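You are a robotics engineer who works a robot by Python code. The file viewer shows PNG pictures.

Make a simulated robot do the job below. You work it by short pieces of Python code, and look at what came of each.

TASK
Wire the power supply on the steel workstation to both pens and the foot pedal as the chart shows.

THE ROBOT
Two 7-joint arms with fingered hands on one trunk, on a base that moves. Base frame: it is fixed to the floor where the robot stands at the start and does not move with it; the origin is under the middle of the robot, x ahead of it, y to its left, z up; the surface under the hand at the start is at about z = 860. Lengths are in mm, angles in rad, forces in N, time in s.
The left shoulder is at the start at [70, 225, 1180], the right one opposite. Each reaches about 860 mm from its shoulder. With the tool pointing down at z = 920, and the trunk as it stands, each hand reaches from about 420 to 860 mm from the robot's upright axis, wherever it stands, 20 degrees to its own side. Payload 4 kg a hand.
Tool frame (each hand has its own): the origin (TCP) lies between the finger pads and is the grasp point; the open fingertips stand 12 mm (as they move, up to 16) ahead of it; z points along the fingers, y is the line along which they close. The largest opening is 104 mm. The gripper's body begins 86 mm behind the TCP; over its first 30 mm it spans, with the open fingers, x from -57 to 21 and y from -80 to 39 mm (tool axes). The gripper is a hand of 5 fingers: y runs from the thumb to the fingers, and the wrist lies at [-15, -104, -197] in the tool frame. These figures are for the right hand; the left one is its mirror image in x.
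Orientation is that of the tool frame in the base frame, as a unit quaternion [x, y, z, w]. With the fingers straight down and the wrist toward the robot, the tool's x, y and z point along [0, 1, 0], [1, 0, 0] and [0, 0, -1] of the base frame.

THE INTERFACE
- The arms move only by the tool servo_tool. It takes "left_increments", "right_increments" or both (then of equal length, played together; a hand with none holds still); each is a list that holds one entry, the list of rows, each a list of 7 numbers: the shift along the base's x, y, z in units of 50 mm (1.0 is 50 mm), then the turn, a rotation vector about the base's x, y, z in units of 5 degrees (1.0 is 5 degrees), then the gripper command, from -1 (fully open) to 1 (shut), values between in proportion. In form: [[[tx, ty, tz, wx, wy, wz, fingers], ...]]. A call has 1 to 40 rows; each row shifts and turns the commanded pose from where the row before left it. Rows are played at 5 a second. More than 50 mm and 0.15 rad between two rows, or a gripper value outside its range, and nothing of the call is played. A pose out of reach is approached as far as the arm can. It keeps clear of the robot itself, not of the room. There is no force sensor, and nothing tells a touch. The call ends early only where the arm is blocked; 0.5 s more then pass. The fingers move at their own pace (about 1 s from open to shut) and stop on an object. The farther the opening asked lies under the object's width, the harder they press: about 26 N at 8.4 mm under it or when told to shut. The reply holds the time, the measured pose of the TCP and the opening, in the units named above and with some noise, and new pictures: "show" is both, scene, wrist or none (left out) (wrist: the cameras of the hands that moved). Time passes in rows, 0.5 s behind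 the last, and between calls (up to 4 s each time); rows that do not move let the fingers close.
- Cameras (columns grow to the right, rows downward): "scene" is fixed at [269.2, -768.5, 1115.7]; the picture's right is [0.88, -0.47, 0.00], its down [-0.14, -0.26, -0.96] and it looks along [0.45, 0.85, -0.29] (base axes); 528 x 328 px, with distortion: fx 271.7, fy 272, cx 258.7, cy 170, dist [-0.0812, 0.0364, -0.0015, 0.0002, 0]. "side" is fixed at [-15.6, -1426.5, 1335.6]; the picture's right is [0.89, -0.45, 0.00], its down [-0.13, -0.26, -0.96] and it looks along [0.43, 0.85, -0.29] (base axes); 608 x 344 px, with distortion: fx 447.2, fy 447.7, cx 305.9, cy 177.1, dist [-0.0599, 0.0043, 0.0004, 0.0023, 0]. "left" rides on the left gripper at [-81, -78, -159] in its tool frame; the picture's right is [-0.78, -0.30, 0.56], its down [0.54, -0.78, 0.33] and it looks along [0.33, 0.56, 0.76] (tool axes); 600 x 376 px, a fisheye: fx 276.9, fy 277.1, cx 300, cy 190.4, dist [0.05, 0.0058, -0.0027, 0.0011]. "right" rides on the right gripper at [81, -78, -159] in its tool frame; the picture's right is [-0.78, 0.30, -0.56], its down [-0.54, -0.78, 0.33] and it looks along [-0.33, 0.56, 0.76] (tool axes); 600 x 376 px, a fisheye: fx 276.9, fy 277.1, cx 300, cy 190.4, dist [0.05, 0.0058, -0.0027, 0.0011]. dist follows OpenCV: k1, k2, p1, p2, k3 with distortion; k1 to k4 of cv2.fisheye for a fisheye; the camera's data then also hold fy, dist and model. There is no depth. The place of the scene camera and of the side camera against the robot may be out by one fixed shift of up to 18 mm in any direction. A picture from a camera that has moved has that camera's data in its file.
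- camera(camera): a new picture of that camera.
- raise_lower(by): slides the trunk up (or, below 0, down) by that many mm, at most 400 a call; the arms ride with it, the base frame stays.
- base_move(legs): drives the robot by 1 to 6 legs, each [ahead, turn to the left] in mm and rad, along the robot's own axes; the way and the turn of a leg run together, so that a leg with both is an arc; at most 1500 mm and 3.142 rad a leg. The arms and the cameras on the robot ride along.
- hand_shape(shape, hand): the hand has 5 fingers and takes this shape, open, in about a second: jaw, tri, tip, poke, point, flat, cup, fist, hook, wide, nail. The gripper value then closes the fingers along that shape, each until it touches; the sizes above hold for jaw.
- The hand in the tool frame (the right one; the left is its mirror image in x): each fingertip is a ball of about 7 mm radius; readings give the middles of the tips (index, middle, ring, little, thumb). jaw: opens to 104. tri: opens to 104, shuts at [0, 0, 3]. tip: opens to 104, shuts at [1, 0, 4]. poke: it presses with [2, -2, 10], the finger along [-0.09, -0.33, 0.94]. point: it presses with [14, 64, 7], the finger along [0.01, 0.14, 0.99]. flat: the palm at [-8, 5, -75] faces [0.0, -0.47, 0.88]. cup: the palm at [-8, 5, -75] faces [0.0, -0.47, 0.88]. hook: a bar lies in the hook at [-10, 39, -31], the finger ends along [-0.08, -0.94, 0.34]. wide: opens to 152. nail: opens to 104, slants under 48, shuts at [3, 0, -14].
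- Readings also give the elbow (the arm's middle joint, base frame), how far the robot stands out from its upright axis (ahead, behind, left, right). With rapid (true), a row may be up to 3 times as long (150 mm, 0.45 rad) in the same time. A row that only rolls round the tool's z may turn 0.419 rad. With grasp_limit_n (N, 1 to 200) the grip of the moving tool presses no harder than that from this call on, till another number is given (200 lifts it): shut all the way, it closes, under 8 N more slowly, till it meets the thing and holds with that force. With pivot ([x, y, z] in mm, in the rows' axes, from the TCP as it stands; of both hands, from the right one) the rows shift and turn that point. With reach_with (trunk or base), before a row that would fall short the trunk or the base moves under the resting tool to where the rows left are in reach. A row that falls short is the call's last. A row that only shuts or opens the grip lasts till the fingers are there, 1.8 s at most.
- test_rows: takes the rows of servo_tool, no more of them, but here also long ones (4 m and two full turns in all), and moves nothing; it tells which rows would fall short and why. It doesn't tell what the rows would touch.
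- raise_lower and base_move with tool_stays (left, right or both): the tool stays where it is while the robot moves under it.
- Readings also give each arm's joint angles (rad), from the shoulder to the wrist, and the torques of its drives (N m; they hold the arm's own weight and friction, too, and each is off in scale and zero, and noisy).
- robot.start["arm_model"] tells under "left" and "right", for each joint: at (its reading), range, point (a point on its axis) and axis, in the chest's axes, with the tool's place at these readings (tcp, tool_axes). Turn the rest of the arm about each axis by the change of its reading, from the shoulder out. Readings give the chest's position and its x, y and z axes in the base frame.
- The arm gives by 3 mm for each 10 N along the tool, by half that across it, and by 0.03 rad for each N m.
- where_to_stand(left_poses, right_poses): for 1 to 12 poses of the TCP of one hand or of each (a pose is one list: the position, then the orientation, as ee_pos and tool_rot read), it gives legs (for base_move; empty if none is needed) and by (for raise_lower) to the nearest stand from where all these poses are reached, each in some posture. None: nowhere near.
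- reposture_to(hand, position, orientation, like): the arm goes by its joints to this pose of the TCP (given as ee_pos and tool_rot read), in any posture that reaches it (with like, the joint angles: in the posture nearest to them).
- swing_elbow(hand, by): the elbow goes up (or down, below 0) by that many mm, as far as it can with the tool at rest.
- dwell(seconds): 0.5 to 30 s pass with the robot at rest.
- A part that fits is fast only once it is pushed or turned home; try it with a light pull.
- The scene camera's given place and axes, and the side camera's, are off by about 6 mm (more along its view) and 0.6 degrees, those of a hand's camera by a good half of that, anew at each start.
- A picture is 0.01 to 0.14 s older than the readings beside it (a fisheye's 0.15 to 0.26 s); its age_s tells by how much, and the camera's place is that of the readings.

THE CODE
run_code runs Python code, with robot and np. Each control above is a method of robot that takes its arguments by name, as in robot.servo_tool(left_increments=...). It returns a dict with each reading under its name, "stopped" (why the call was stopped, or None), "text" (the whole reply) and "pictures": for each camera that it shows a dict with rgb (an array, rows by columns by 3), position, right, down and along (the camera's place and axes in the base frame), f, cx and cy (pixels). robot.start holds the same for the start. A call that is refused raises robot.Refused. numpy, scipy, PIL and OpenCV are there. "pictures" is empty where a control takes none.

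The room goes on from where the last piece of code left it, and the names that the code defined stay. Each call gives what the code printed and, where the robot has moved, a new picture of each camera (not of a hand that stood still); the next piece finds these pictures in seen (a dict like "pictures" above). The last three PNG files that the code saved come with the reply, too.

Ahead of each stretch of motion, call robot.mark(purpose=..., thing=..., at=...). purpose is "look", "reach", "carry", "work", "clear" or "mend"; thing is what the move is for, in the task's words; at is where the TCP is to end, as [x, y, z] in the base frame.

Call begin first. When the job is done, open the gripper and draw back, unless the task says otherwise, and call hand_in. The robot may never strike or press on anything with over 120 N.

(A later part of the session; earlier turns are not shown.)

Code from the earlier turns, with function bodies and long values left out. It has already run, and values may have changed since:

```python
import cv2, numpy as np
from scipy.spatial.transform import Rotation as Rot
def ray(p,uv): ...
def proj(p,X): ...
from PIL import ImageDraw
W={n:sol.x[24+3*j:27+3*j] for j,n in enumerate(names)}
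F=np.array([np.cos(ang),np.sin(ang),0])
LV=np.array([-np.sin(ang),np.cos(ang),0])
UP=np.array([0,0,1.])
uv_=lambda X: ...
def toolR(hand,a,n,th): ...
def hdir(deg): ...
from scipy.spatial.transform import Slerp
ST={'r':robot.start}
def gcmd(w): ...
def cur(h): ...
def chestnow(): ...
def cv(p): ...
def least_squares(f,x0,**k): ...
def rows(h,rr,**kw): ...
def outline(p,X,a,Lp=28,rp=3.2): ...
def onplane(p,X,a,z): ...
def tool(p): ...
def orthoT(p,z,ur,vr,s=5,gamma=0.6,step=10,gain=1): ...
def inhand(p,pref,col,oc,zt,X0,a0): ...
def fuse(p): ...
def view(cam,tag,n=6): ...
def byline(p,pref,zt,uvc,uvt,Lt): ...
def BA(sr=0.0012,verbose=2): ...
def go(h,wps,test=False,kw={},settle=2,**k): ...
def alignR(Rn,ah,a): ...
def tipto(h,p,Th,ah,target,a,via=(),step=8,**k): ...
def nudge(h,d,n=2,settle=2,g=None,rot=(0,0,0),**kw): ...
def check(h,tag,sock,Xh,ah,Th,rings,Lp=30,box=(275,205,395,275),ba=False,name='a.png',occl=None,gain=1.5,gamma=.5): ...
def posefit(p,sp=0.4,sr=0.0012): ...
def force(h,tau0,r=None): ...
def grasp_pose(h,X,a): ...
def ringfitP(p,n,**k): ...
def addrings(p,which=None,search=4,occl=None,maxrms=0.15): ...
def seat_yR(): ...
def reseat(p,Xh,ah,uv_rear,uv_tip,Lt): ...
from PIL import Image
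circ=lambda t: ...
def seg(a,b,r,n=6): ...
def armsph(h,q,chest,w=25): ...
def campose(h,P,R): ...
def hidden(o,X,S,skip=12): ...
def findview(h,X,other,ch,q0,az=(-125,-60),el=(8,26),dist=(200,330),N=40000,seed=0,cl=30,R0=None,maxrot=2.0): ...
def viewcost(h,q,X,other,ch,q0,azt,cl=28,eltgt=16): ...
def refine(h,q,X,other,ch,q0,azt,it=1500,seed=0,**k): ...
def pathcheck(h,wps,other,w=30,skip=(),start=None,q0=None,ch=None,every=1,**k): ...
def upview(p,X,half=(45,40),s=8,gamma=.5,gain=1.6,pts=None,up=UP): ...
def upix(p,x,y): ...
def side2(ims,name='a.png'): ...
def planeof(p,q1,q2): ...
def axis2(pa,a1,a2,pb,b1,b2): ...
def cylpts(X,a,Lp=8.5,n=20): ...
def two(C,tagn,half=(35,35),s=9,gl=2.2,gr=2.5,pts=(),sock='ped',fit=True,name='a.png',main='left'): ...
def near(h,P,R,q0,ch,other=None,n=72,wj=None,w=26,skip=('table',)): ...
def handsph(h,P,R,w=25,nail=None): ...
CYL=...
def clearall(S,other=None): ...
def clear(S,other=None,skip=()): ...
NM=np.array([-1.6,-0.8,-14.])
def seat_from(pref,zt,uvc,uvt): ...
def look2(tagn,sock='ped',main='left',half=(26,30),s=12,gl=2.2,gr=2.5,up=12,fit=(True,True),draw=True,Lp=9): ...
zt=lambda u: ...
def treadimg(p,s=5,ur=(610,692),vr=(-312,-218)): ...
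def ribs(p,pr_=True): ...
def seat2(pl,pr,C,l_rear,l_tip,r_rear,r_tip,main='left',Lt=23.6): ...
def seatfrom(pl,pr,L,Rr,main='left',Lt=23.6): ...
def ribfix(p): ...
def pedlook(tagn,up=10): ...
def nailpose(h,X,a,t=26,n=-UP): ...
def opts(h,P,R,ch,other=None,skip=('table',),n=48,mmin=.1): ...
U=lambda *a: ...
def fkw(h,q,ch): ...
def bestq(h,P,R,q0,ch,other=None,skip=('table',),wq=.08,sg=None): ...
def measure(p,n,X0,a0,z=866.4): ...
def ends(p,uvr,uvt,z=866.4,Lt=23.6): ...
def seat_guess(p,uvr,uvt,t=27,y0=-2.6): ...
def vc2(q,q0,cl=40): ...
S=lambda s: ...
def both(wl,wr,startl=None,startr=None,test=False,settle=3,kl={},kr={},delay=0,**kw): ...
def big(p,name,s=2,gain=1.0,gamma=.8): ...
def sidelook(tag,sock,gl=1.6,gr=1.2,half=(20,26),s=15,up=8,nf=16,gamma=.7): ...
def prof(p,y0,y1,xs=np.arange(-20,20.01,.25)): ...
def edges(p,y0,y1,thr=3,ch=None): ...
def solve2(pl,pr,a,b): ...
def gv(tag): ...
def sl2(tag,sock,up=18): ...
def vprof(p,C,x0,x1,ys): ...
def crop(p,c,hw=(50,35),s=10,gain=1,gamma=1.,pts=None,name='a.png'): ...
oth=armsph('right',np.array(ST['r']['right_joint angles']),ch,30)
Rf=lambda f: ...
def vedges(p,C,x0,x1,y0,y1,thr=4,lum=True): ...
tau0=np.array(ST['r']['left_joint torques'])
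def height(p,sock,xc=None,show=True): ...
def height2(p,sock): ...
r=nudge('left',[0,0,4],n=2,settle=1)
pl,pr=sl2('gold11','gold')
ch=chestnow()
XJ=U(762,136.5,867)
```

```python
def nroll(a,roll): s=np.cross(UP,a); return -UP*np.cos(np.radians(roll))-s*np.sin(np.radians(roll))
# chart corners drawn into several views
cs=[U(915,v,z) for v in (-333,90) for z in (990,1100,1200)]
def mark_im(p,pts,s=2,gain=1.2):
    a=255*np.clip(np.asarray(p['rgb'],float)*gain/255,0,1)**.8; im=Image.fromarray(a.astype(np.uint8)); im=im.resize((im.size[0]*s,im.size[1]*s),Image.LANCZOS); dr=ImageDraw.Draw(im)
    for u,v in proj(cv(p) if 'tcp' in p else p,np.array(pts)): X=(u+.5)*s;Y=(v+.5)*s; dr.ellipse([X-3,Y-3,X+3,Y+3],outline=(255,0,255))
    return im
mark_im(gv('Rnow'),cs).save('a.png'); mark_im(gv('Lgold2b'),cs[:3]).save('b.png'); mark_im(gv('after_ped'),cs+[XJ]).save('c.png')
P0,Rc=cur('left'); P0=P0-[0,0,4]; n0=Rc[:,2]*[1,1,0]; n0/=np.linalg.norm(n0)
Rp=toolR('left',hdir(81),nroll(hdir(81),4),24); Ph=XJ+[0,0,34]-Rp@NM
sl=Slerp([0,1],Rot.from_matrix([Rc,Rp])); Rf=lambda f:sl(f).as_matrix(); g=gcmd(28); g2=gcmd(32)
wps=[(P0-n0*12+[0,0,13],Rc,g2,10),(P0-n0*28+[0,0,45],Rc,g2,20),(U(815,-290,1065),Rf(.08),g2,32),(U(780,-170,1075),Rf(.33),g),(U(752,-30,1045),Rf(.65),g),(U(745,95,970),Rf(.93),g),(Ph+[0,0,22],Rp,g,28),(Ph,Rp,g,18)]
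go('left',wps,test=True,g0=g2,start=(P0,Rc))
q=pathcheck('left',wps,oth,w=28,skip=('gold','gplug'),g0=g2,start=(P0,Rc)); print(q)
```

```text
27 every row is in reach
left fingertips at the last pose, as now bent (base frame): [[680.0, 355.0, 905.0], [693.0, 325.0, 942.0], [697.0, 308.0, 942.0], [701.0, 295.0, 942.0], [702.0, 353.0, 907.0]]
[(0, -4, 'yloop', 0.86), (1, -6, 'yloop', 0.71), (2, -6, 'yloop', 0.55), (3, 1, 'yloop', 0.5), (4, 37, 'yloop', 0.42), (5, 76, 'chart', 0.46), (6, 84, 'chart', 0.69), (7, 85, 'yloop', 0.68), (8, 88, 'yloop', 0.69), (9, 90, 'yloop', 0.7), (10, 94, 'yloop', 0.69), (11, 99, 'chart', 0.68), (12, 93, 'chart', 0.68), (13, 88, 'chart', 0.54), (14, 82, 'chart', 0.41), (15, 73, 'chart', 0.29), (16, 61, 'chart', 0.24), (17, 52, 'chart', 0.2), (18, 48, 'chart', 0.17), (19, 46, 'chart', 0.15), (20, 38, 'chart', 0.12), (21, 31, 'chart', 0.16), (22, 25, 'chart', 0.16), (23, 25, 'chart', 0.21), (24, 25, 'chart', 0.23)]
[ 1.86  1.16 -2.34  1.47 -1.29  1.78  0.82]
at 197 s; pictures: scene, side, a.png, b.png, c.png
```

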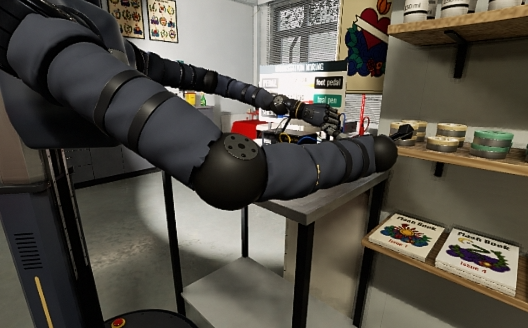

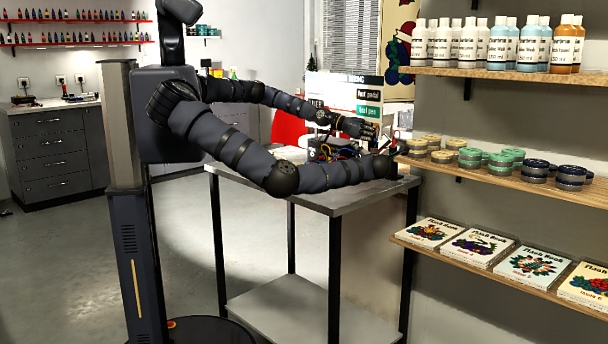

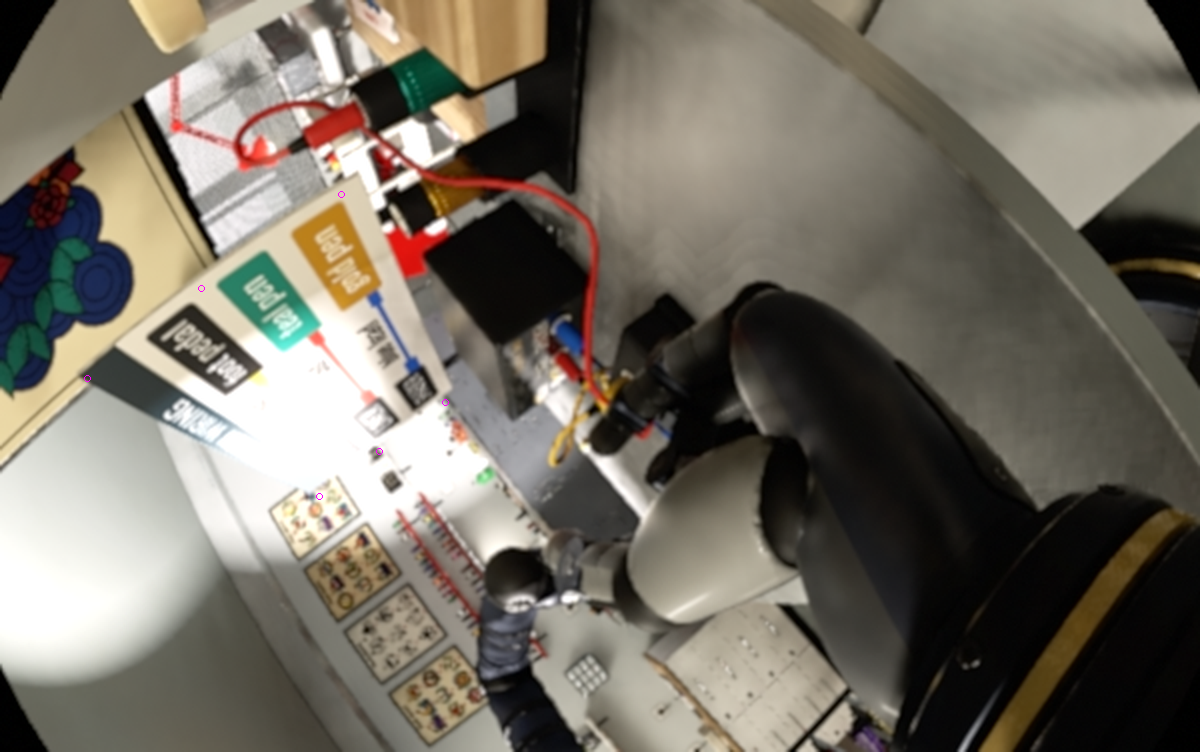

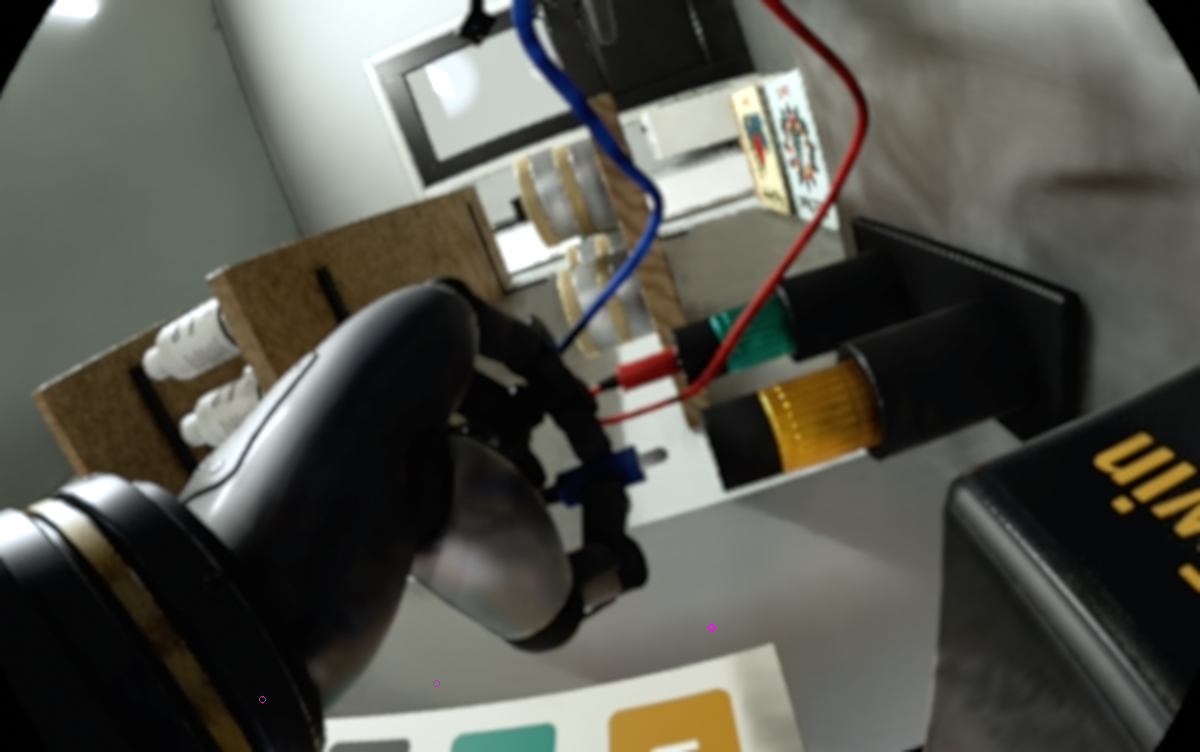

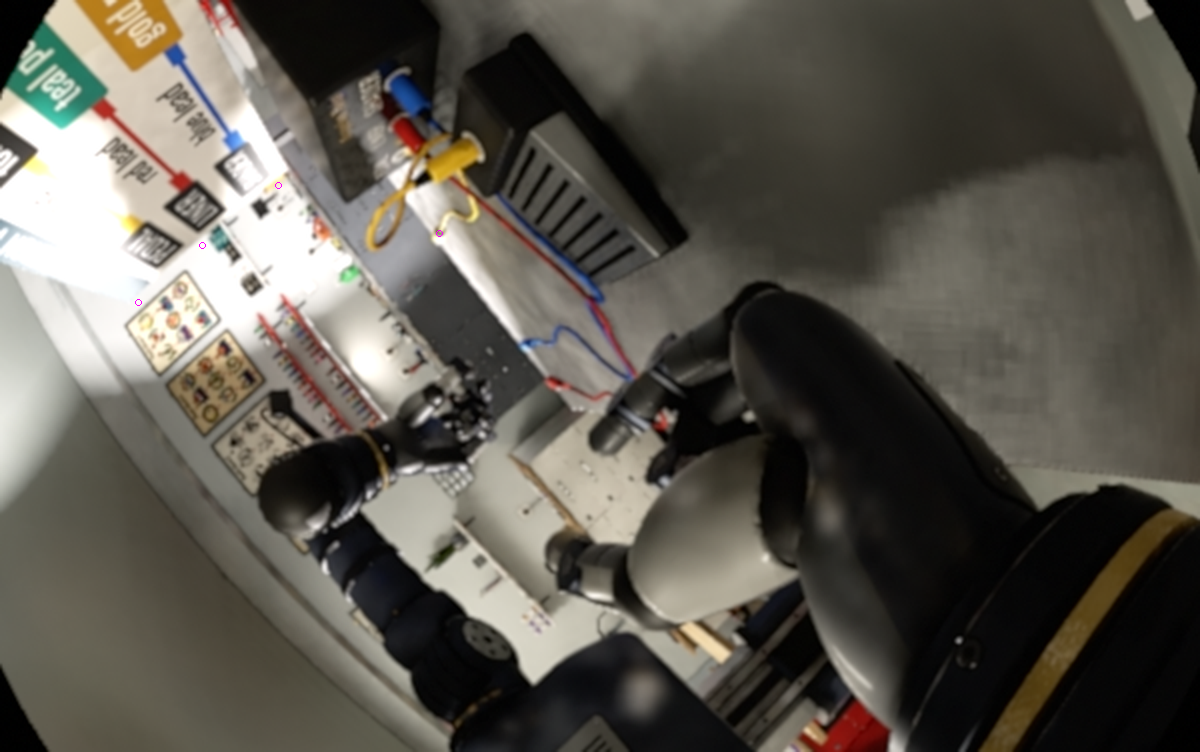

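```python
P,R=cur('left'); robot.mark(purpose='clear',thing='blue cord plug in the gold pen',at=[float(x) for x in P-n0*28+[0,0,41]])
r=rows('left',[[0,0,-2.5/50,0,0,0,1.]]*2+[[0]*6+[g2]]*2); print(r['stopped'],force('left',tau0))
pl,pr=sl2('gold12','gold'); height2(pl,'gold')
```

```text
left uv [ 864.14 -359.74  982.7 ] w 32.5 q [ 1.38  0.82 -1.67  1.49 -1.13 -0.04  1.26] elb [ 673.  118. 1134.] chest z 1180.2 t 199.2
None [-0.98  1.21  0.1 ]
[[-2.0, 23.4, -14.1], [-2.0, -23.9, -14.6]]
Lgold12 xc -1.23 -7.17 top [(13.5, 25), (16.46, -31)] pen [(-13.82, 70), (-13.68, 69)] [(-13.79, 71)] el -7.0
at 199 s; pictures: scene, left, side, a.png
```

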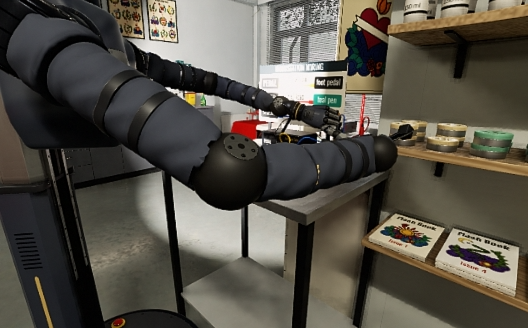

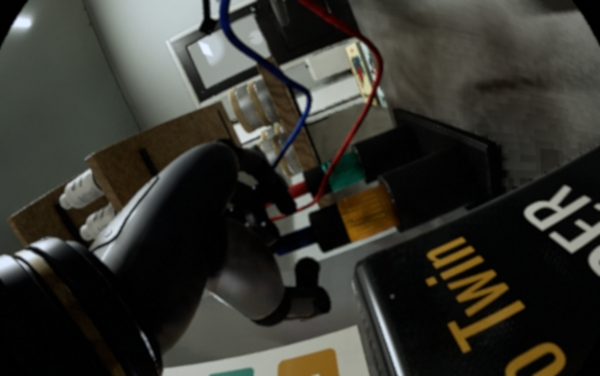

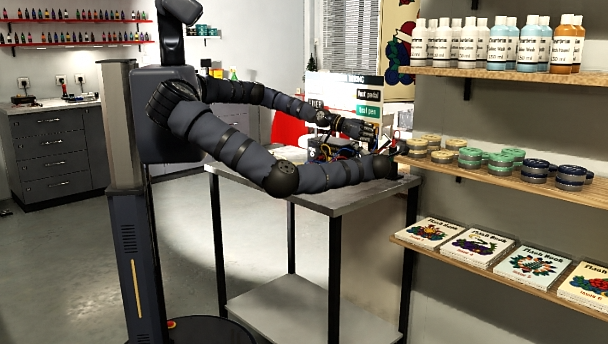

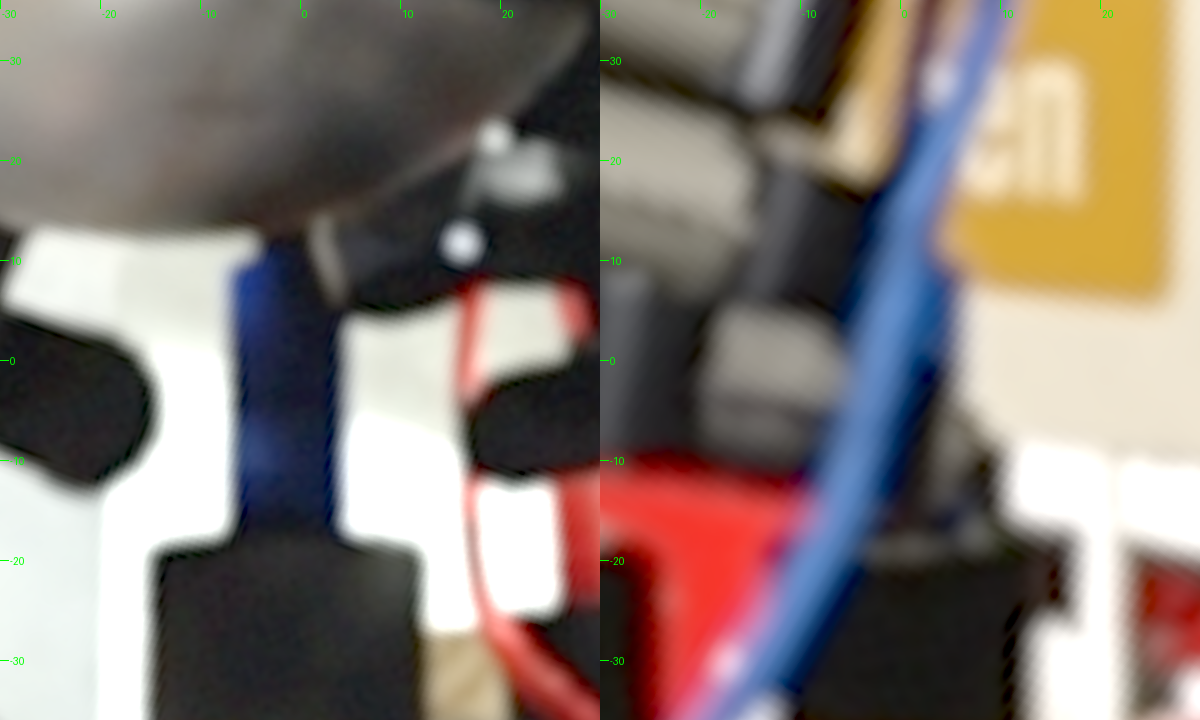

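```python
P0,Rc=cur('left')
sl=Slerp([0,1],Rot.from_matrix([Rc,Rp])); Rf=lambda f:sl(f).as_matrix()
wps=[(P0-n0*12+[0,0,13],Rc,g2,10),(P0-n0*28+[0,0,45],Rc,g2,20),(U(815,-290,1065),Rf(.08),g2,32),(U(780,-170,1075),Rf(.33),g),(U(752,-30,1045),Rf(.65),g),(U(745,95,970),Rf(.93),g),(Ph+[0,0,22],Rp,g,28),(Ph,Rp,g,18)]
robot.mark(purpose='reach',thing='yellow cord jack',at=[float(x) for x in Ph])
r=go('left',wps); print(r['stopped'])
pl=view('left','pre_yJ',14); pr=view('right','Rgold_done',20)
big(pl,'a.png',gain=1.0); big(pr,'b.png',gain=1.1); crop(pl,(315,245),(70,45),s=8,gamma=1.5,name='c.png',pts=[XJ])
```

```text
left uv [762.17 141.23 886.7 ] w 28.2 q [ 1.82  1.18 -2.28  1.47 -1.32  1.8   0.82] elb [ 637.  230. 1202.] chest z 1180.6 t 204.7
  miss [-0.63  0.58 -0.84] [-0.19  0.08 -0.2 ]
None
at 205 s; pictures: scene, left, side, a.png, b.png, c.png
```

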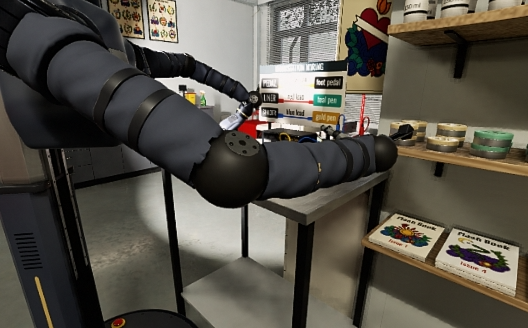

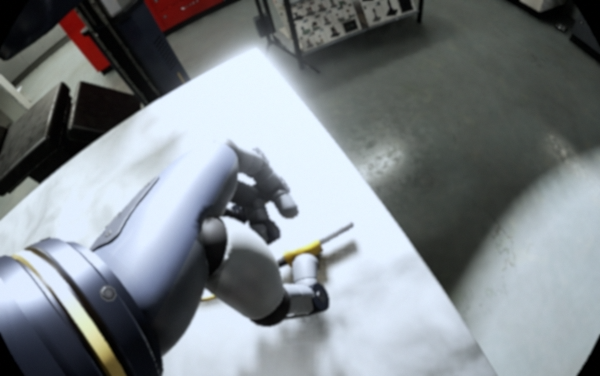

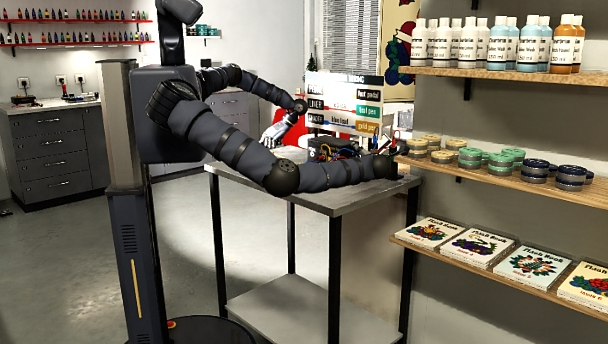

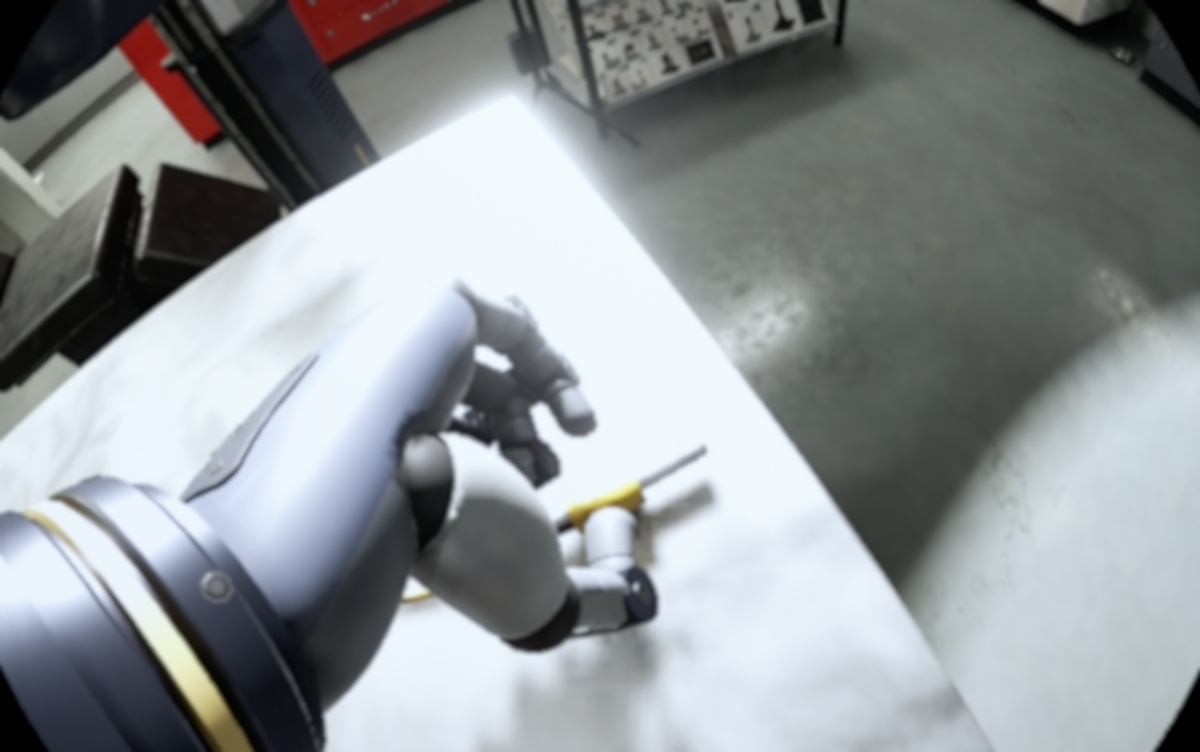

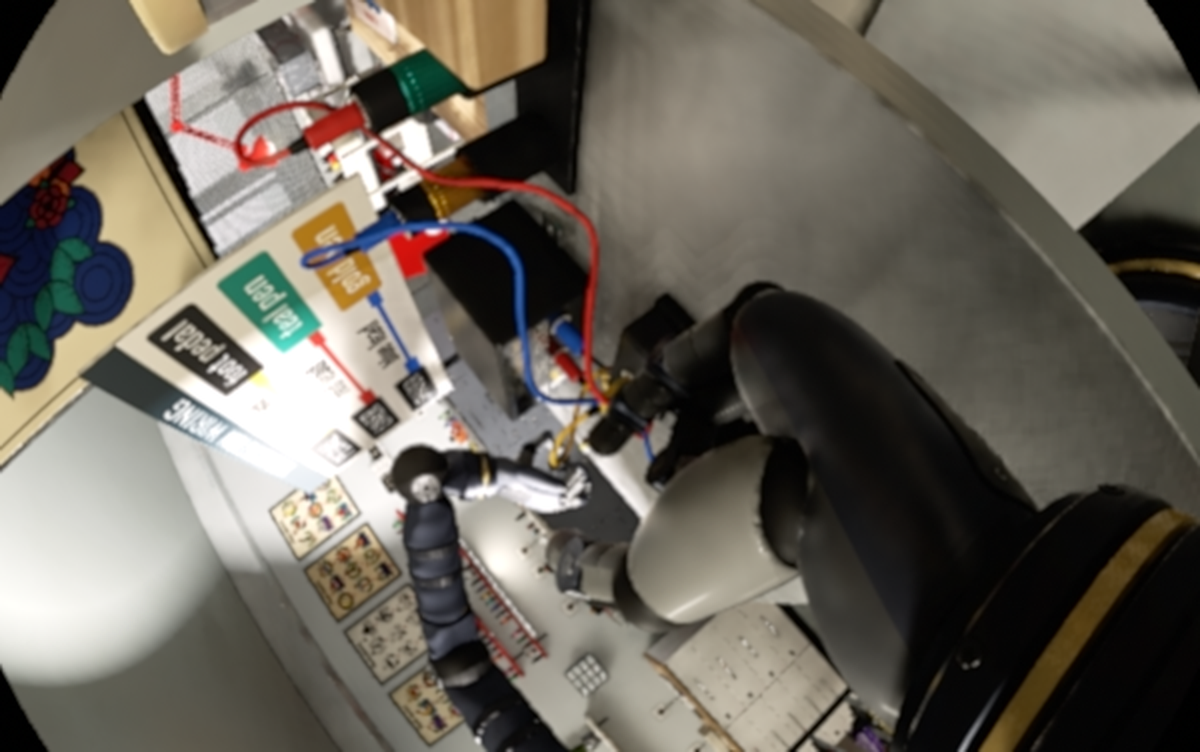

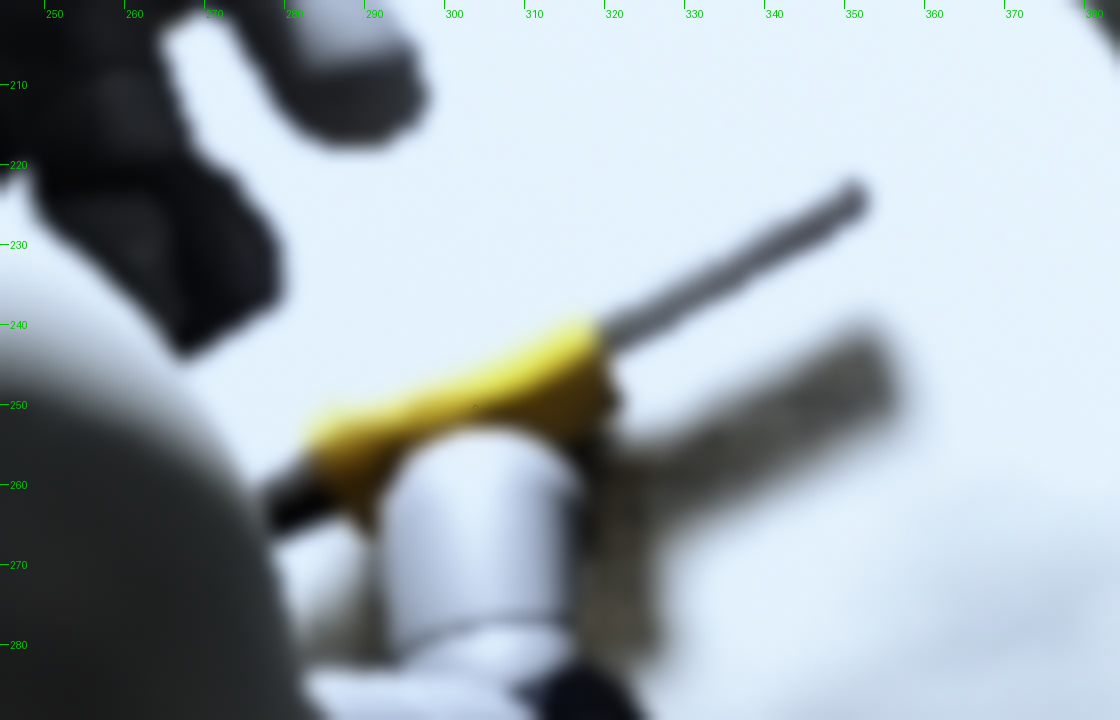

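```python
XJ,aJ=ends(pl,(286.3,258.7),(352.8,223.3),z=867,Lt=44.75)
Pt,Rt=tool(pl); print('mid',uv_(Pt+Rt@NM))
crop(pl,(315,245),(70,45),s=8,gamma=1.5,name='a.png',pts=cylpts(XJ,aJ,30,16))
hj=np.degrees(np.arctan2(*uv_(aJ)[1::-1])); ch=chestnow()
for dh,roll in ((-3,4),(-6,4),(-6,2)):
    a=hdir(hj+dh); R=toolR('left',a,nroll(a,roll),24); P=XJ+[0,0,1]-R@NM; print(dh,roll,opts('left',P,R,ch))
```

```text
[761.3 135.4 867. ] heading 88.5 len 57.2
mid [761.61 136.4  900.01]
-3 4  | +1 m0.39 [ 1.6 -0.   2.1  1.4  0.7  1.3 -0.3] 18 chart | -1 m0.31 [ 1.5 -0.1  1.9  1.4 -2.2 -1.4  2.7] 18 chart
-6 4  | +1 m0.37 [ 1.6 -0.   2.1  1.4  0.7  1.3 -0.4] 23 chart | -1 m0.29 [ 1.6 -0.1  2.   1.4 -2.4 -1.3  2.7] 23 chart
-6 2  | +1 m0.38 [ 1.6 -0.   2.2  1.4  0.6  1.3 -0.4] 18 chart | -1 m0.31 [ 1.5 -0.1  1.9  1.4 -2.3 -1.4  2.7] 18 chart
at 205 s; pictures: a.png
```

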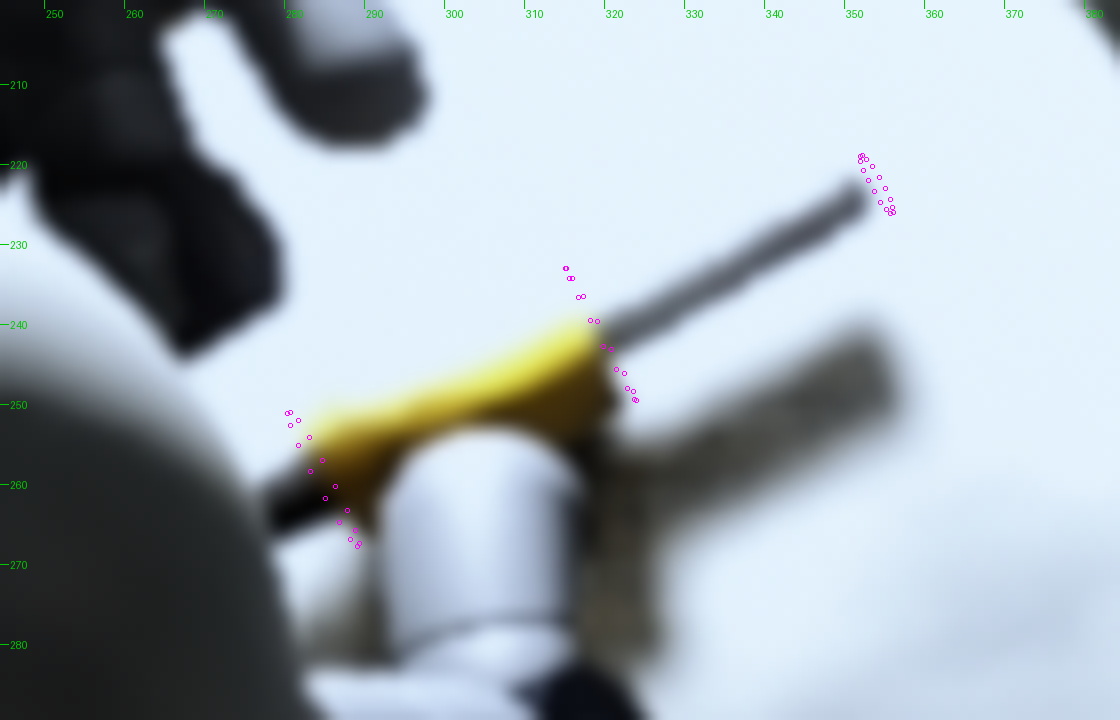

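```python
a=hdir(84); Rp=toolR('left',a,nroll(a,3.5),24); Pa=XJ-aJ*1.0+[0,0,4]-Rp@NM
robot.mark(purpose='reach',thing='yellow cord jack',at=[float(x) for x in Pa-[0,0,3]])
r=go('left',[(Pa+[0,0,10],Rp,None,12),(Pa,Rp,None,7)],start=(Pt,Rt))
tau0=np.array(ST['r']['left_joint torques'])
pl=view('left','at_yJ',12); Pt,Rt=tool(pl); print(uv_(Pt+Rt@NM)); crop(pl,(310,230),(65,45),s=8,gamma=1.5)
```

```text
left uv [761.39 138.65 859.2 ] w 28.2 q [ 1.7   1.15 -2.22  1.4  -1.3   1.75  0.84] elb [ 645.  216. 1186.] chest z 1179.6 t 206.2
  miss [-0.35  0.05  1.66] [0.14 0.1  0.26]
[760.74 133.52 872.19]
at 206 s; pictures: scene, left, side, a.png
```

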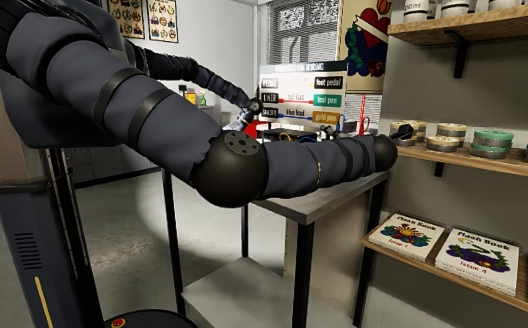

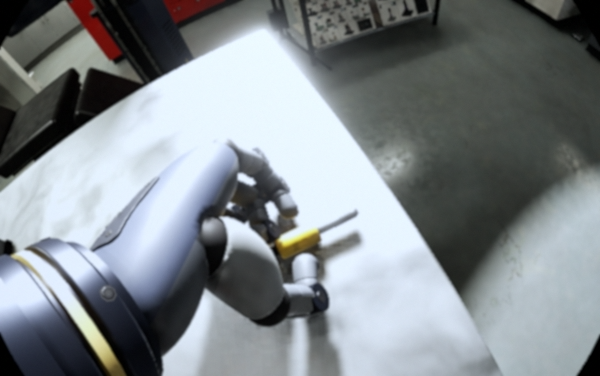

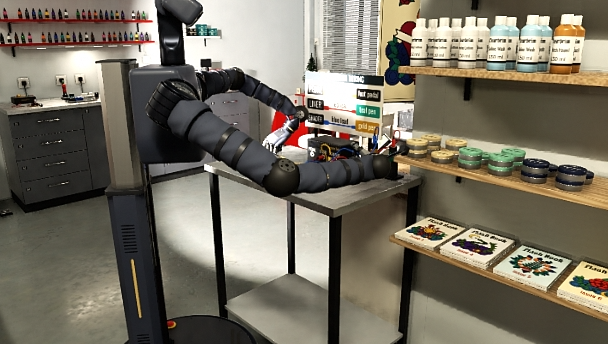

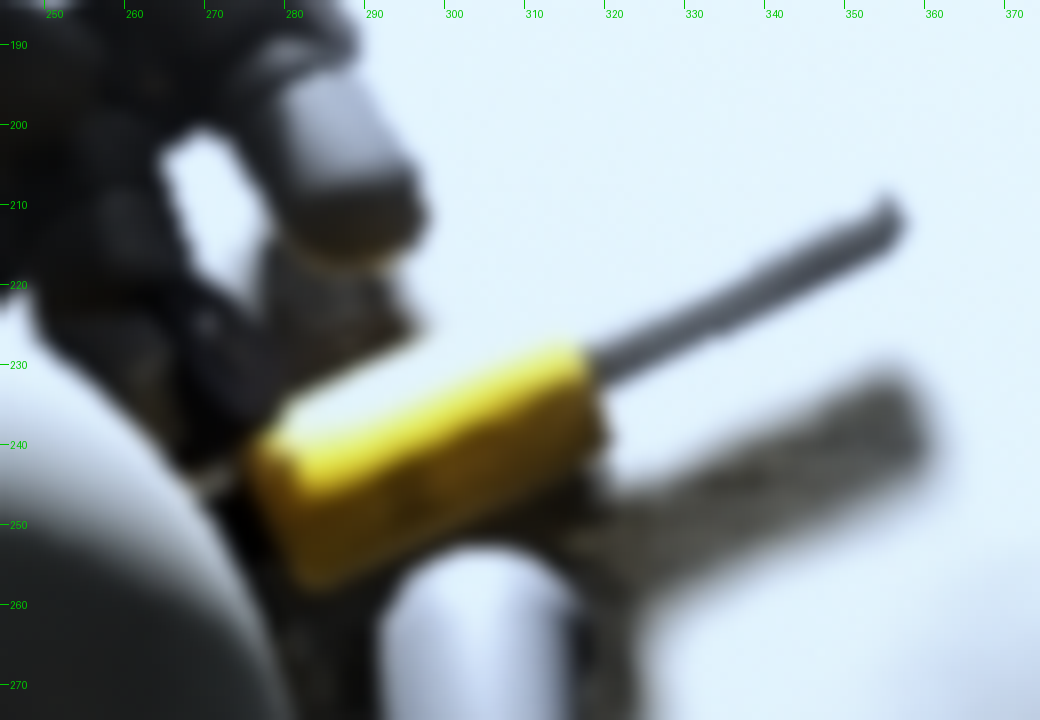

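```python
XJ,aJ=ends(pl,(279.5,247.5),(357.3,211.3),z=867,Lt=44.75); d=uv_(XJ-(Pt+Rt@NM)); print(d)
r=nudge('left',[float(np.clip(d[0],-1.5,1.5)),float(np.clip(d[1]-1.5,-1,1)),-5.3],n=2,settle=1); print(r['stopped'],force('left',tau0))
pl=view('left','at_yJ2',10); Pt,Rt=tool(pl); print(uv_(Pt+Rt@NM),pl['tips'][[0,4]].tolist()); crop(pl,(310,230),(65,45),s=7,gamma=1.5)
```

```text
[761.2 134.5 867. ] heading 88.8 len 57.2
[ 0.49  0.97 -5.19]
left uv [760.74 140.31 855.4 ] w 28.3 q [ 1.69  1.14 -2.22  1.39 -1.29  1.75  0.84] elb [ 644.  218. 1187.] chest z 1181.0 t 206.9
None [ 0.8  -0.85 -4.29]
[760.76 134.41 868.74] [[-1.5, 20.4, -13.2], [-1.9, -21.4, -15.1]]
at 207 s; pictures: scene, left, side, a.png
```

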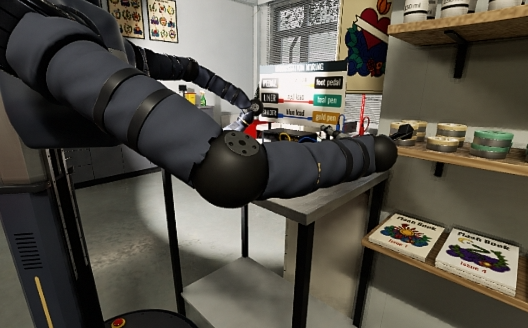

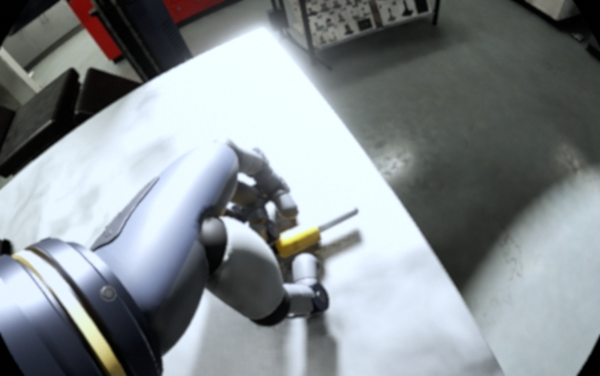

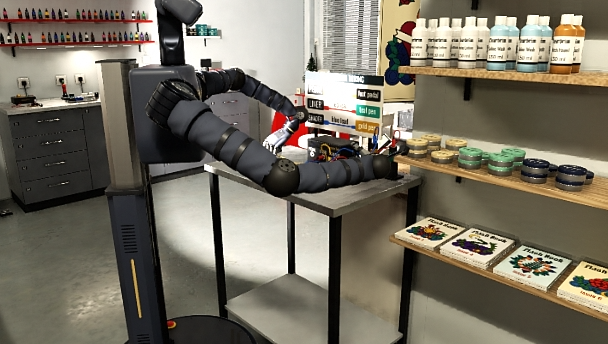

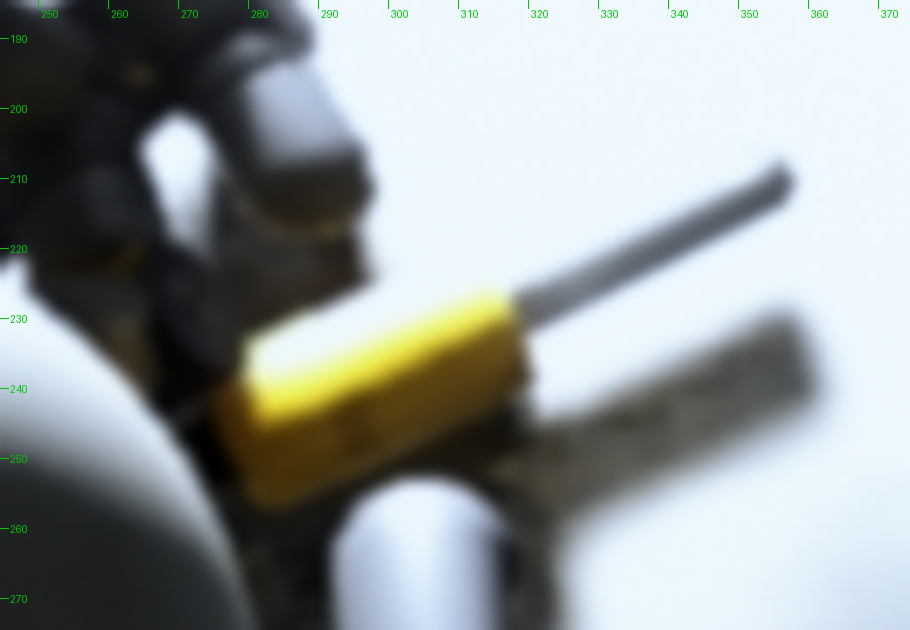

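```python
r=rows('left',[[0]*6+[1.]]*2,grasp_limit_n=5); print(r['stopped'])
pl=view('left','hold_yJ',8); crop(pl,(310,230),(60,45),s=5,gamma=1.5,name='b.png'); print(pl['tips'][[0,4]].tolist())
if 6<r['left_grip_width']<17:
    P,R=cur('left'); robot.mark(purpose='carry',thing='yellow cord jack to the PEDAL socket',at=[float(x) for x in P+[0,0,28]])
    r=rows('left',[[0,0,6/50,0,0,0,1.]]*2)
    r=rows('left',[[0,0,8/50,0,0,0,1.]]*2+[[0]*6+[1.]],grasp_limit_n=18)
    pl=view('left','lift_yJ',10); crop(pl,(310,230),(60,45),s=5,gamma=1.5,name='c.png'); print(pl['tips'][[0,4]].tolist())
    side2([Image.open('b.png'),Image.open('c.png')])
```

```text
left uv [761.75 138.12 855.6 ] w 10.2 q [ 1.69  1.14 -2.22  1.39 -1.29  1.74  0.84] elb [ 645.  217. 1186.] chest z 1180.9 t 208.8
None
[[-3.7, 11.2, -13.5], [-3.0, -13.4, -14.8]]
left uv [762.67 138.05 865.3 ] w 9.7 q [ 1.71  1.15 -2.21  1.41 -1.3   1.77  0.84] elb [ 642.  221. 1187.] chest z 1179.6 t 209.7
left uv [761.29 137.64 881.8 ] w 7.9 q [ 1.75  1.17 -2.2   1.43 -1.3   1.81  0.86] elb [ 638.  226. 1193.] chest z 1179.6 t 210.5
[[-3.3, 9.6, -13.2], [-2.2, -13.7, -15.2]]
at 211 s; pictures: scene, left, side, b.png, c.png, a.png
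```

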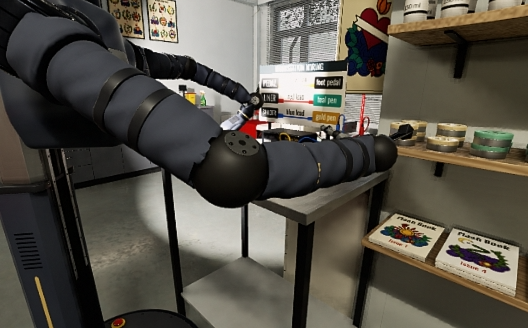

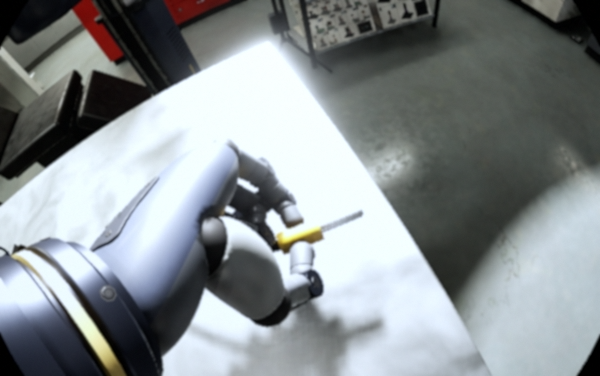

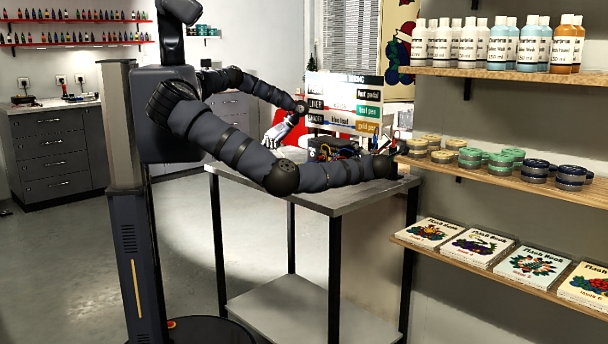

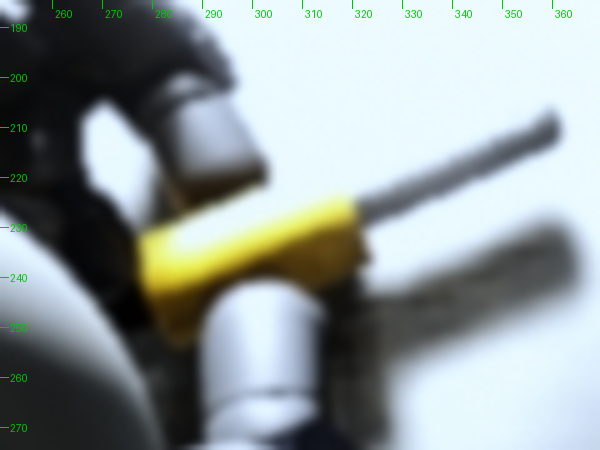

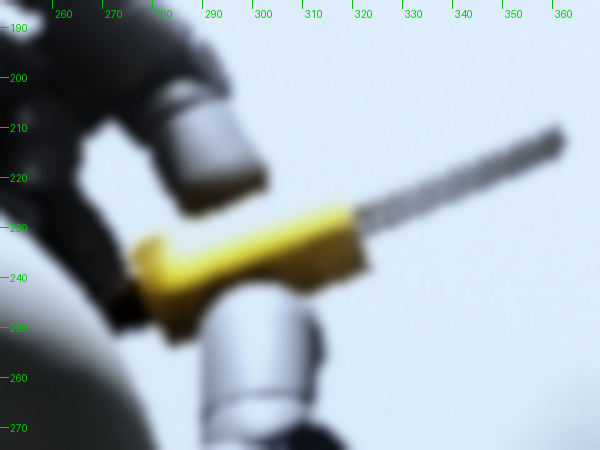

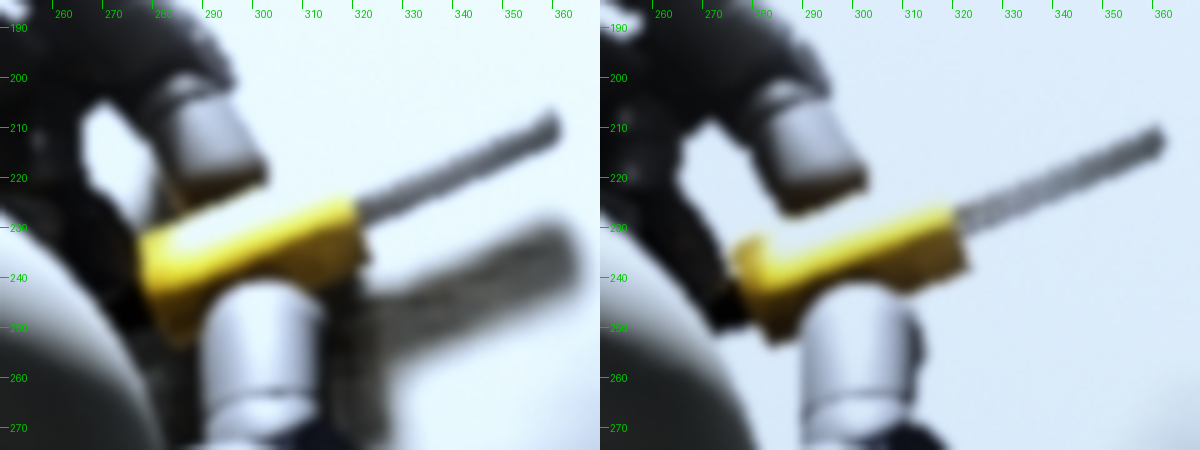

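```python
def seat_len(p,uvr,uvt,L=57.2,y0=-1.5):
    Pt,Rt=tool(p); pc=cv(p); o,d1=ray(pc,uvr); _,d2=ray(pc,uvt); o=(o-Pt)@Rt; d1=d1@Rt; d2=d2@Rt
    def f(x):
        A=o+d1*x[0]; B=o+d2*x[1]; a=(B-A)/np.linalg.norm(B-A); return [(A+a*14.75)[1]-y0,np.linalg.norm(B-A)-L]
    x=least_squares(f,[180,185]).x; A=o+d1*x[0]; B=o+d2*x[1]; a=(B-A)/np.linalg.norm(B-A); return B-a*43.5,a,B
for y0 in (-.5,-1.5,-2.5): print(y0,seat_len(pl,(280,243),(362.5,212.2),y0=y0))
for t in (15,19,24):
    _,a,B=seat_guess(pl,(280,243),(362.5,212.2),t=t,y0=-1.5); print(t,a,B)
v=gv('hold_yJ'); X_,a_=ends(v,(280,242),(361.8,209.5),z=867,Lt=44.75); P,R=tool(v); print('on table',(X_-P)@R,a_@R)
pr=view('right','Rpsu0',30)
crop(pr,proj(cv(pr),W['sP']),(40,34),s=12,gain=1.4,gamma=.7,pts=[W['sP'],W['sL'],W['sS']]+[W['sP']-F*s for s in (10,20,30,40,50,60,70)])
print(uv_(cv(pr)['position']),np.linalg.norm(cv(pr)['position']-W['sP']))
```

```text
-0.5 (array([ -3.28,  -0.59, -11.07]), array([-0.95, -0.05,  0.32]), array([-44.4 ,  -2.68,   2.97]))
-1.5 (array([ -4.46,  -1.51, -12.7 ]), array([-0.9 ,  0.01,  0.43]), array([-43.71,  -1.25,   6.06]))
-2.5 (array([ -5.74,  -2.54, -14.57]), array([-0.87,  0.04,  0.49]), array([-43.51,  -0.84,   6.94]))
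len 56.9
15 [-0.96 -0.08  0.26] [-45.42  -4.81  -1.63]
len 56.7
19 [-0.94 -0.05  0.33] [-44.78  -3.46   1.28]
len 57.0
24 [-0.91 -0.01  0.41] [-43.96  -1.78   4.92]
[760.8 136.9 867. ] heading 85.1 len 57.8
on table [ -3.82   0.32 -11.03] [-0.91  0.02  0.41]
[ 642.7 -610.7 1026.9] 560.2116240811215
at 211 s; pictures: a.png
```

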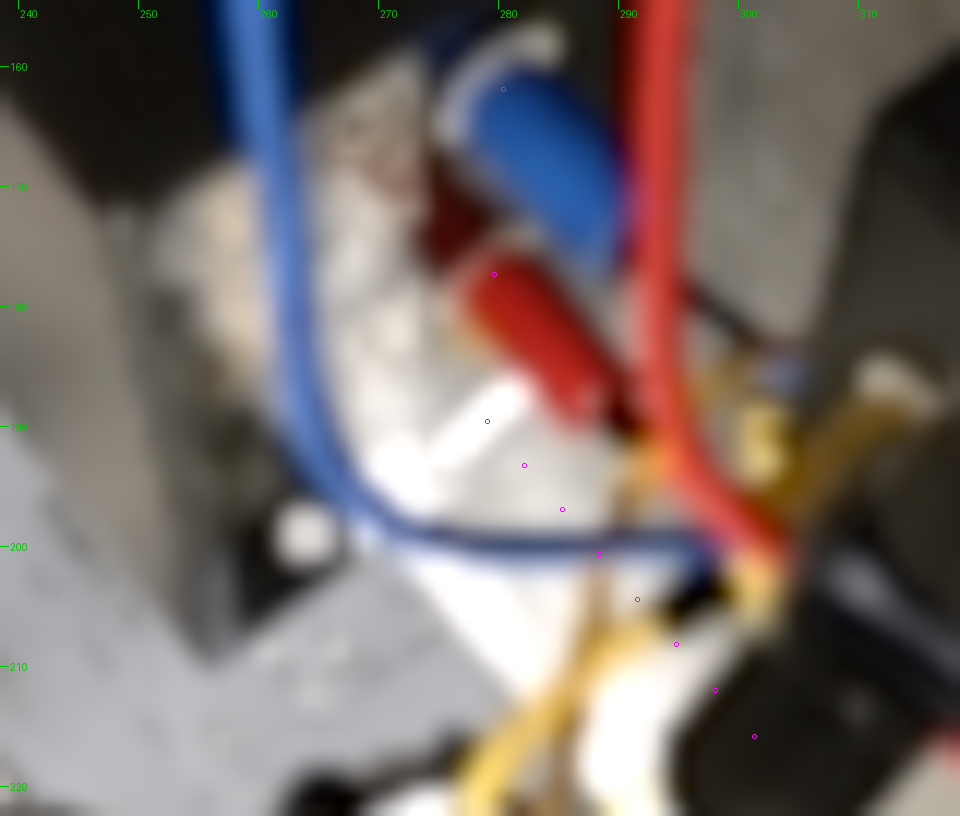

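```python
Xh,ah,Th=seat_len(pl,(280,243),(362.5,212.2),y0=-.6); print(Xh,ah,Th)
Pt,Rt=tool(pl); ch=chestnow(); oth=armsph('right',np.array(ST['r']['right_joint angles']),ch,30)
CYL['rjack']=((780,-150),8,903)
for roll in (0,8,16):
    n=-UP*np.cos(np.radians(roll))-LV*np.sin(np.radians(roll))
    Rg=alignR(toolR('left',F,n,19),ah,F); Pg=W['sP']+F*30-Rg@Th
    print(roll,'cam',uv_(Pg+Rg@[-81,-78,-159]).round(),{k:int(v) for k,v in clearall(handsph('left',Pg,Rg,8),oth).items() if v<45},opts('left',Pg,Rg,ch,oth,skip=('psu','table')))
Rg=alignR(toolR('left',F,-UP,19),ah,F); Pg=W['sP']-F*12-Rg@Th
sl=Slerp([0,1],Rot.from_matrix([Rt,Rg])); Rf=lambda f:sl(f).as_matrix()
wps=[(U(752,118,905),Rf(.06),None,20),(U(728,40,912),Rf(.45),None,30),(U(718,-45,900),Rf(.88),None,28),(Pg-F*14+[0,0,1],Rg,None,20),(Pg,Rg,None,10)]
go('left',wps,test=True,start=(Pt,Rt),astep=.1)
q=pathcheck('left',wps,oth,w=8,start=(Pt,Rt),astep=.1,skip=('table',)); print(q)
```

```text
[ -3.31  -0.66 -11.2 ] [-0.95 -0.05  0.32] [-44.43  -2.74   2.84]
0 cam [ 811. -164. 1060.] {'table': 28, 'psu': 4, 'yloop': 20, 'rjack': 9}  | +1 m0.28 [ 1.8  0.7 -2.2  1.7 -1.7  1.7  0.2] 7 rjack
8 cam [ 811. -140. 1069.] {'table': 26, 'psu': 4, 'yloop': 38, 'rjack': 13}  | +1 m0.32 [ 1.7  0.8 -2.1  1.8 -1.8  1.7  0.2] 11 rjack
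16 cam [ 811. -115. 1075.] {'table': 24, 'psu': 4, 'rjack': 17}  | +1 m0.43 [ 1.8  0.9 -2.1  1.8 -1.8  1.5  0.2] 16 rjack
21 every row is in reach
left fingertips at the last pose, as now bent (base frame): [[729.0, 141.0, 895.0], [709.0, 122.0, 934.0], [693.0, 113.0, 935.0], [682.0, 108.0, 936.0], [736.0, 118.0, 897.0]]
[(0, 25, 'chart', 0.16), (1, 36, 'chart', 0.16), (2, 49, 'chart', 0.16), (3, 63, 'chart', 0.17), (4, 62, 'psu', 0.17), (5, 61, 'psu', 0.18), (6, 64, 'psu', 0.18), (7, 65, 'psu', 0.19), (8, 59, 'psu', 0.2), (9, 55, 'psu', 0.21), (10, 52, 'psu', 0.21), (11, 53, 'psu', 0.22), (12, 56, 'psu', 0.23), (13, 59, 'yloop', 0.24), (14, 49, 'yloop', 0.25), (15, 36, 'yloop', 0.26), (16, 26, 'yloop', 0.26), (17, 23, 'yloop', 0.26), (18, 22, 'yloop', 0.26)]
[ 1.76  0.69 -2.19  1.82 -1.7   1.75  0.31]
at 211 s; pictures: scene, side
```

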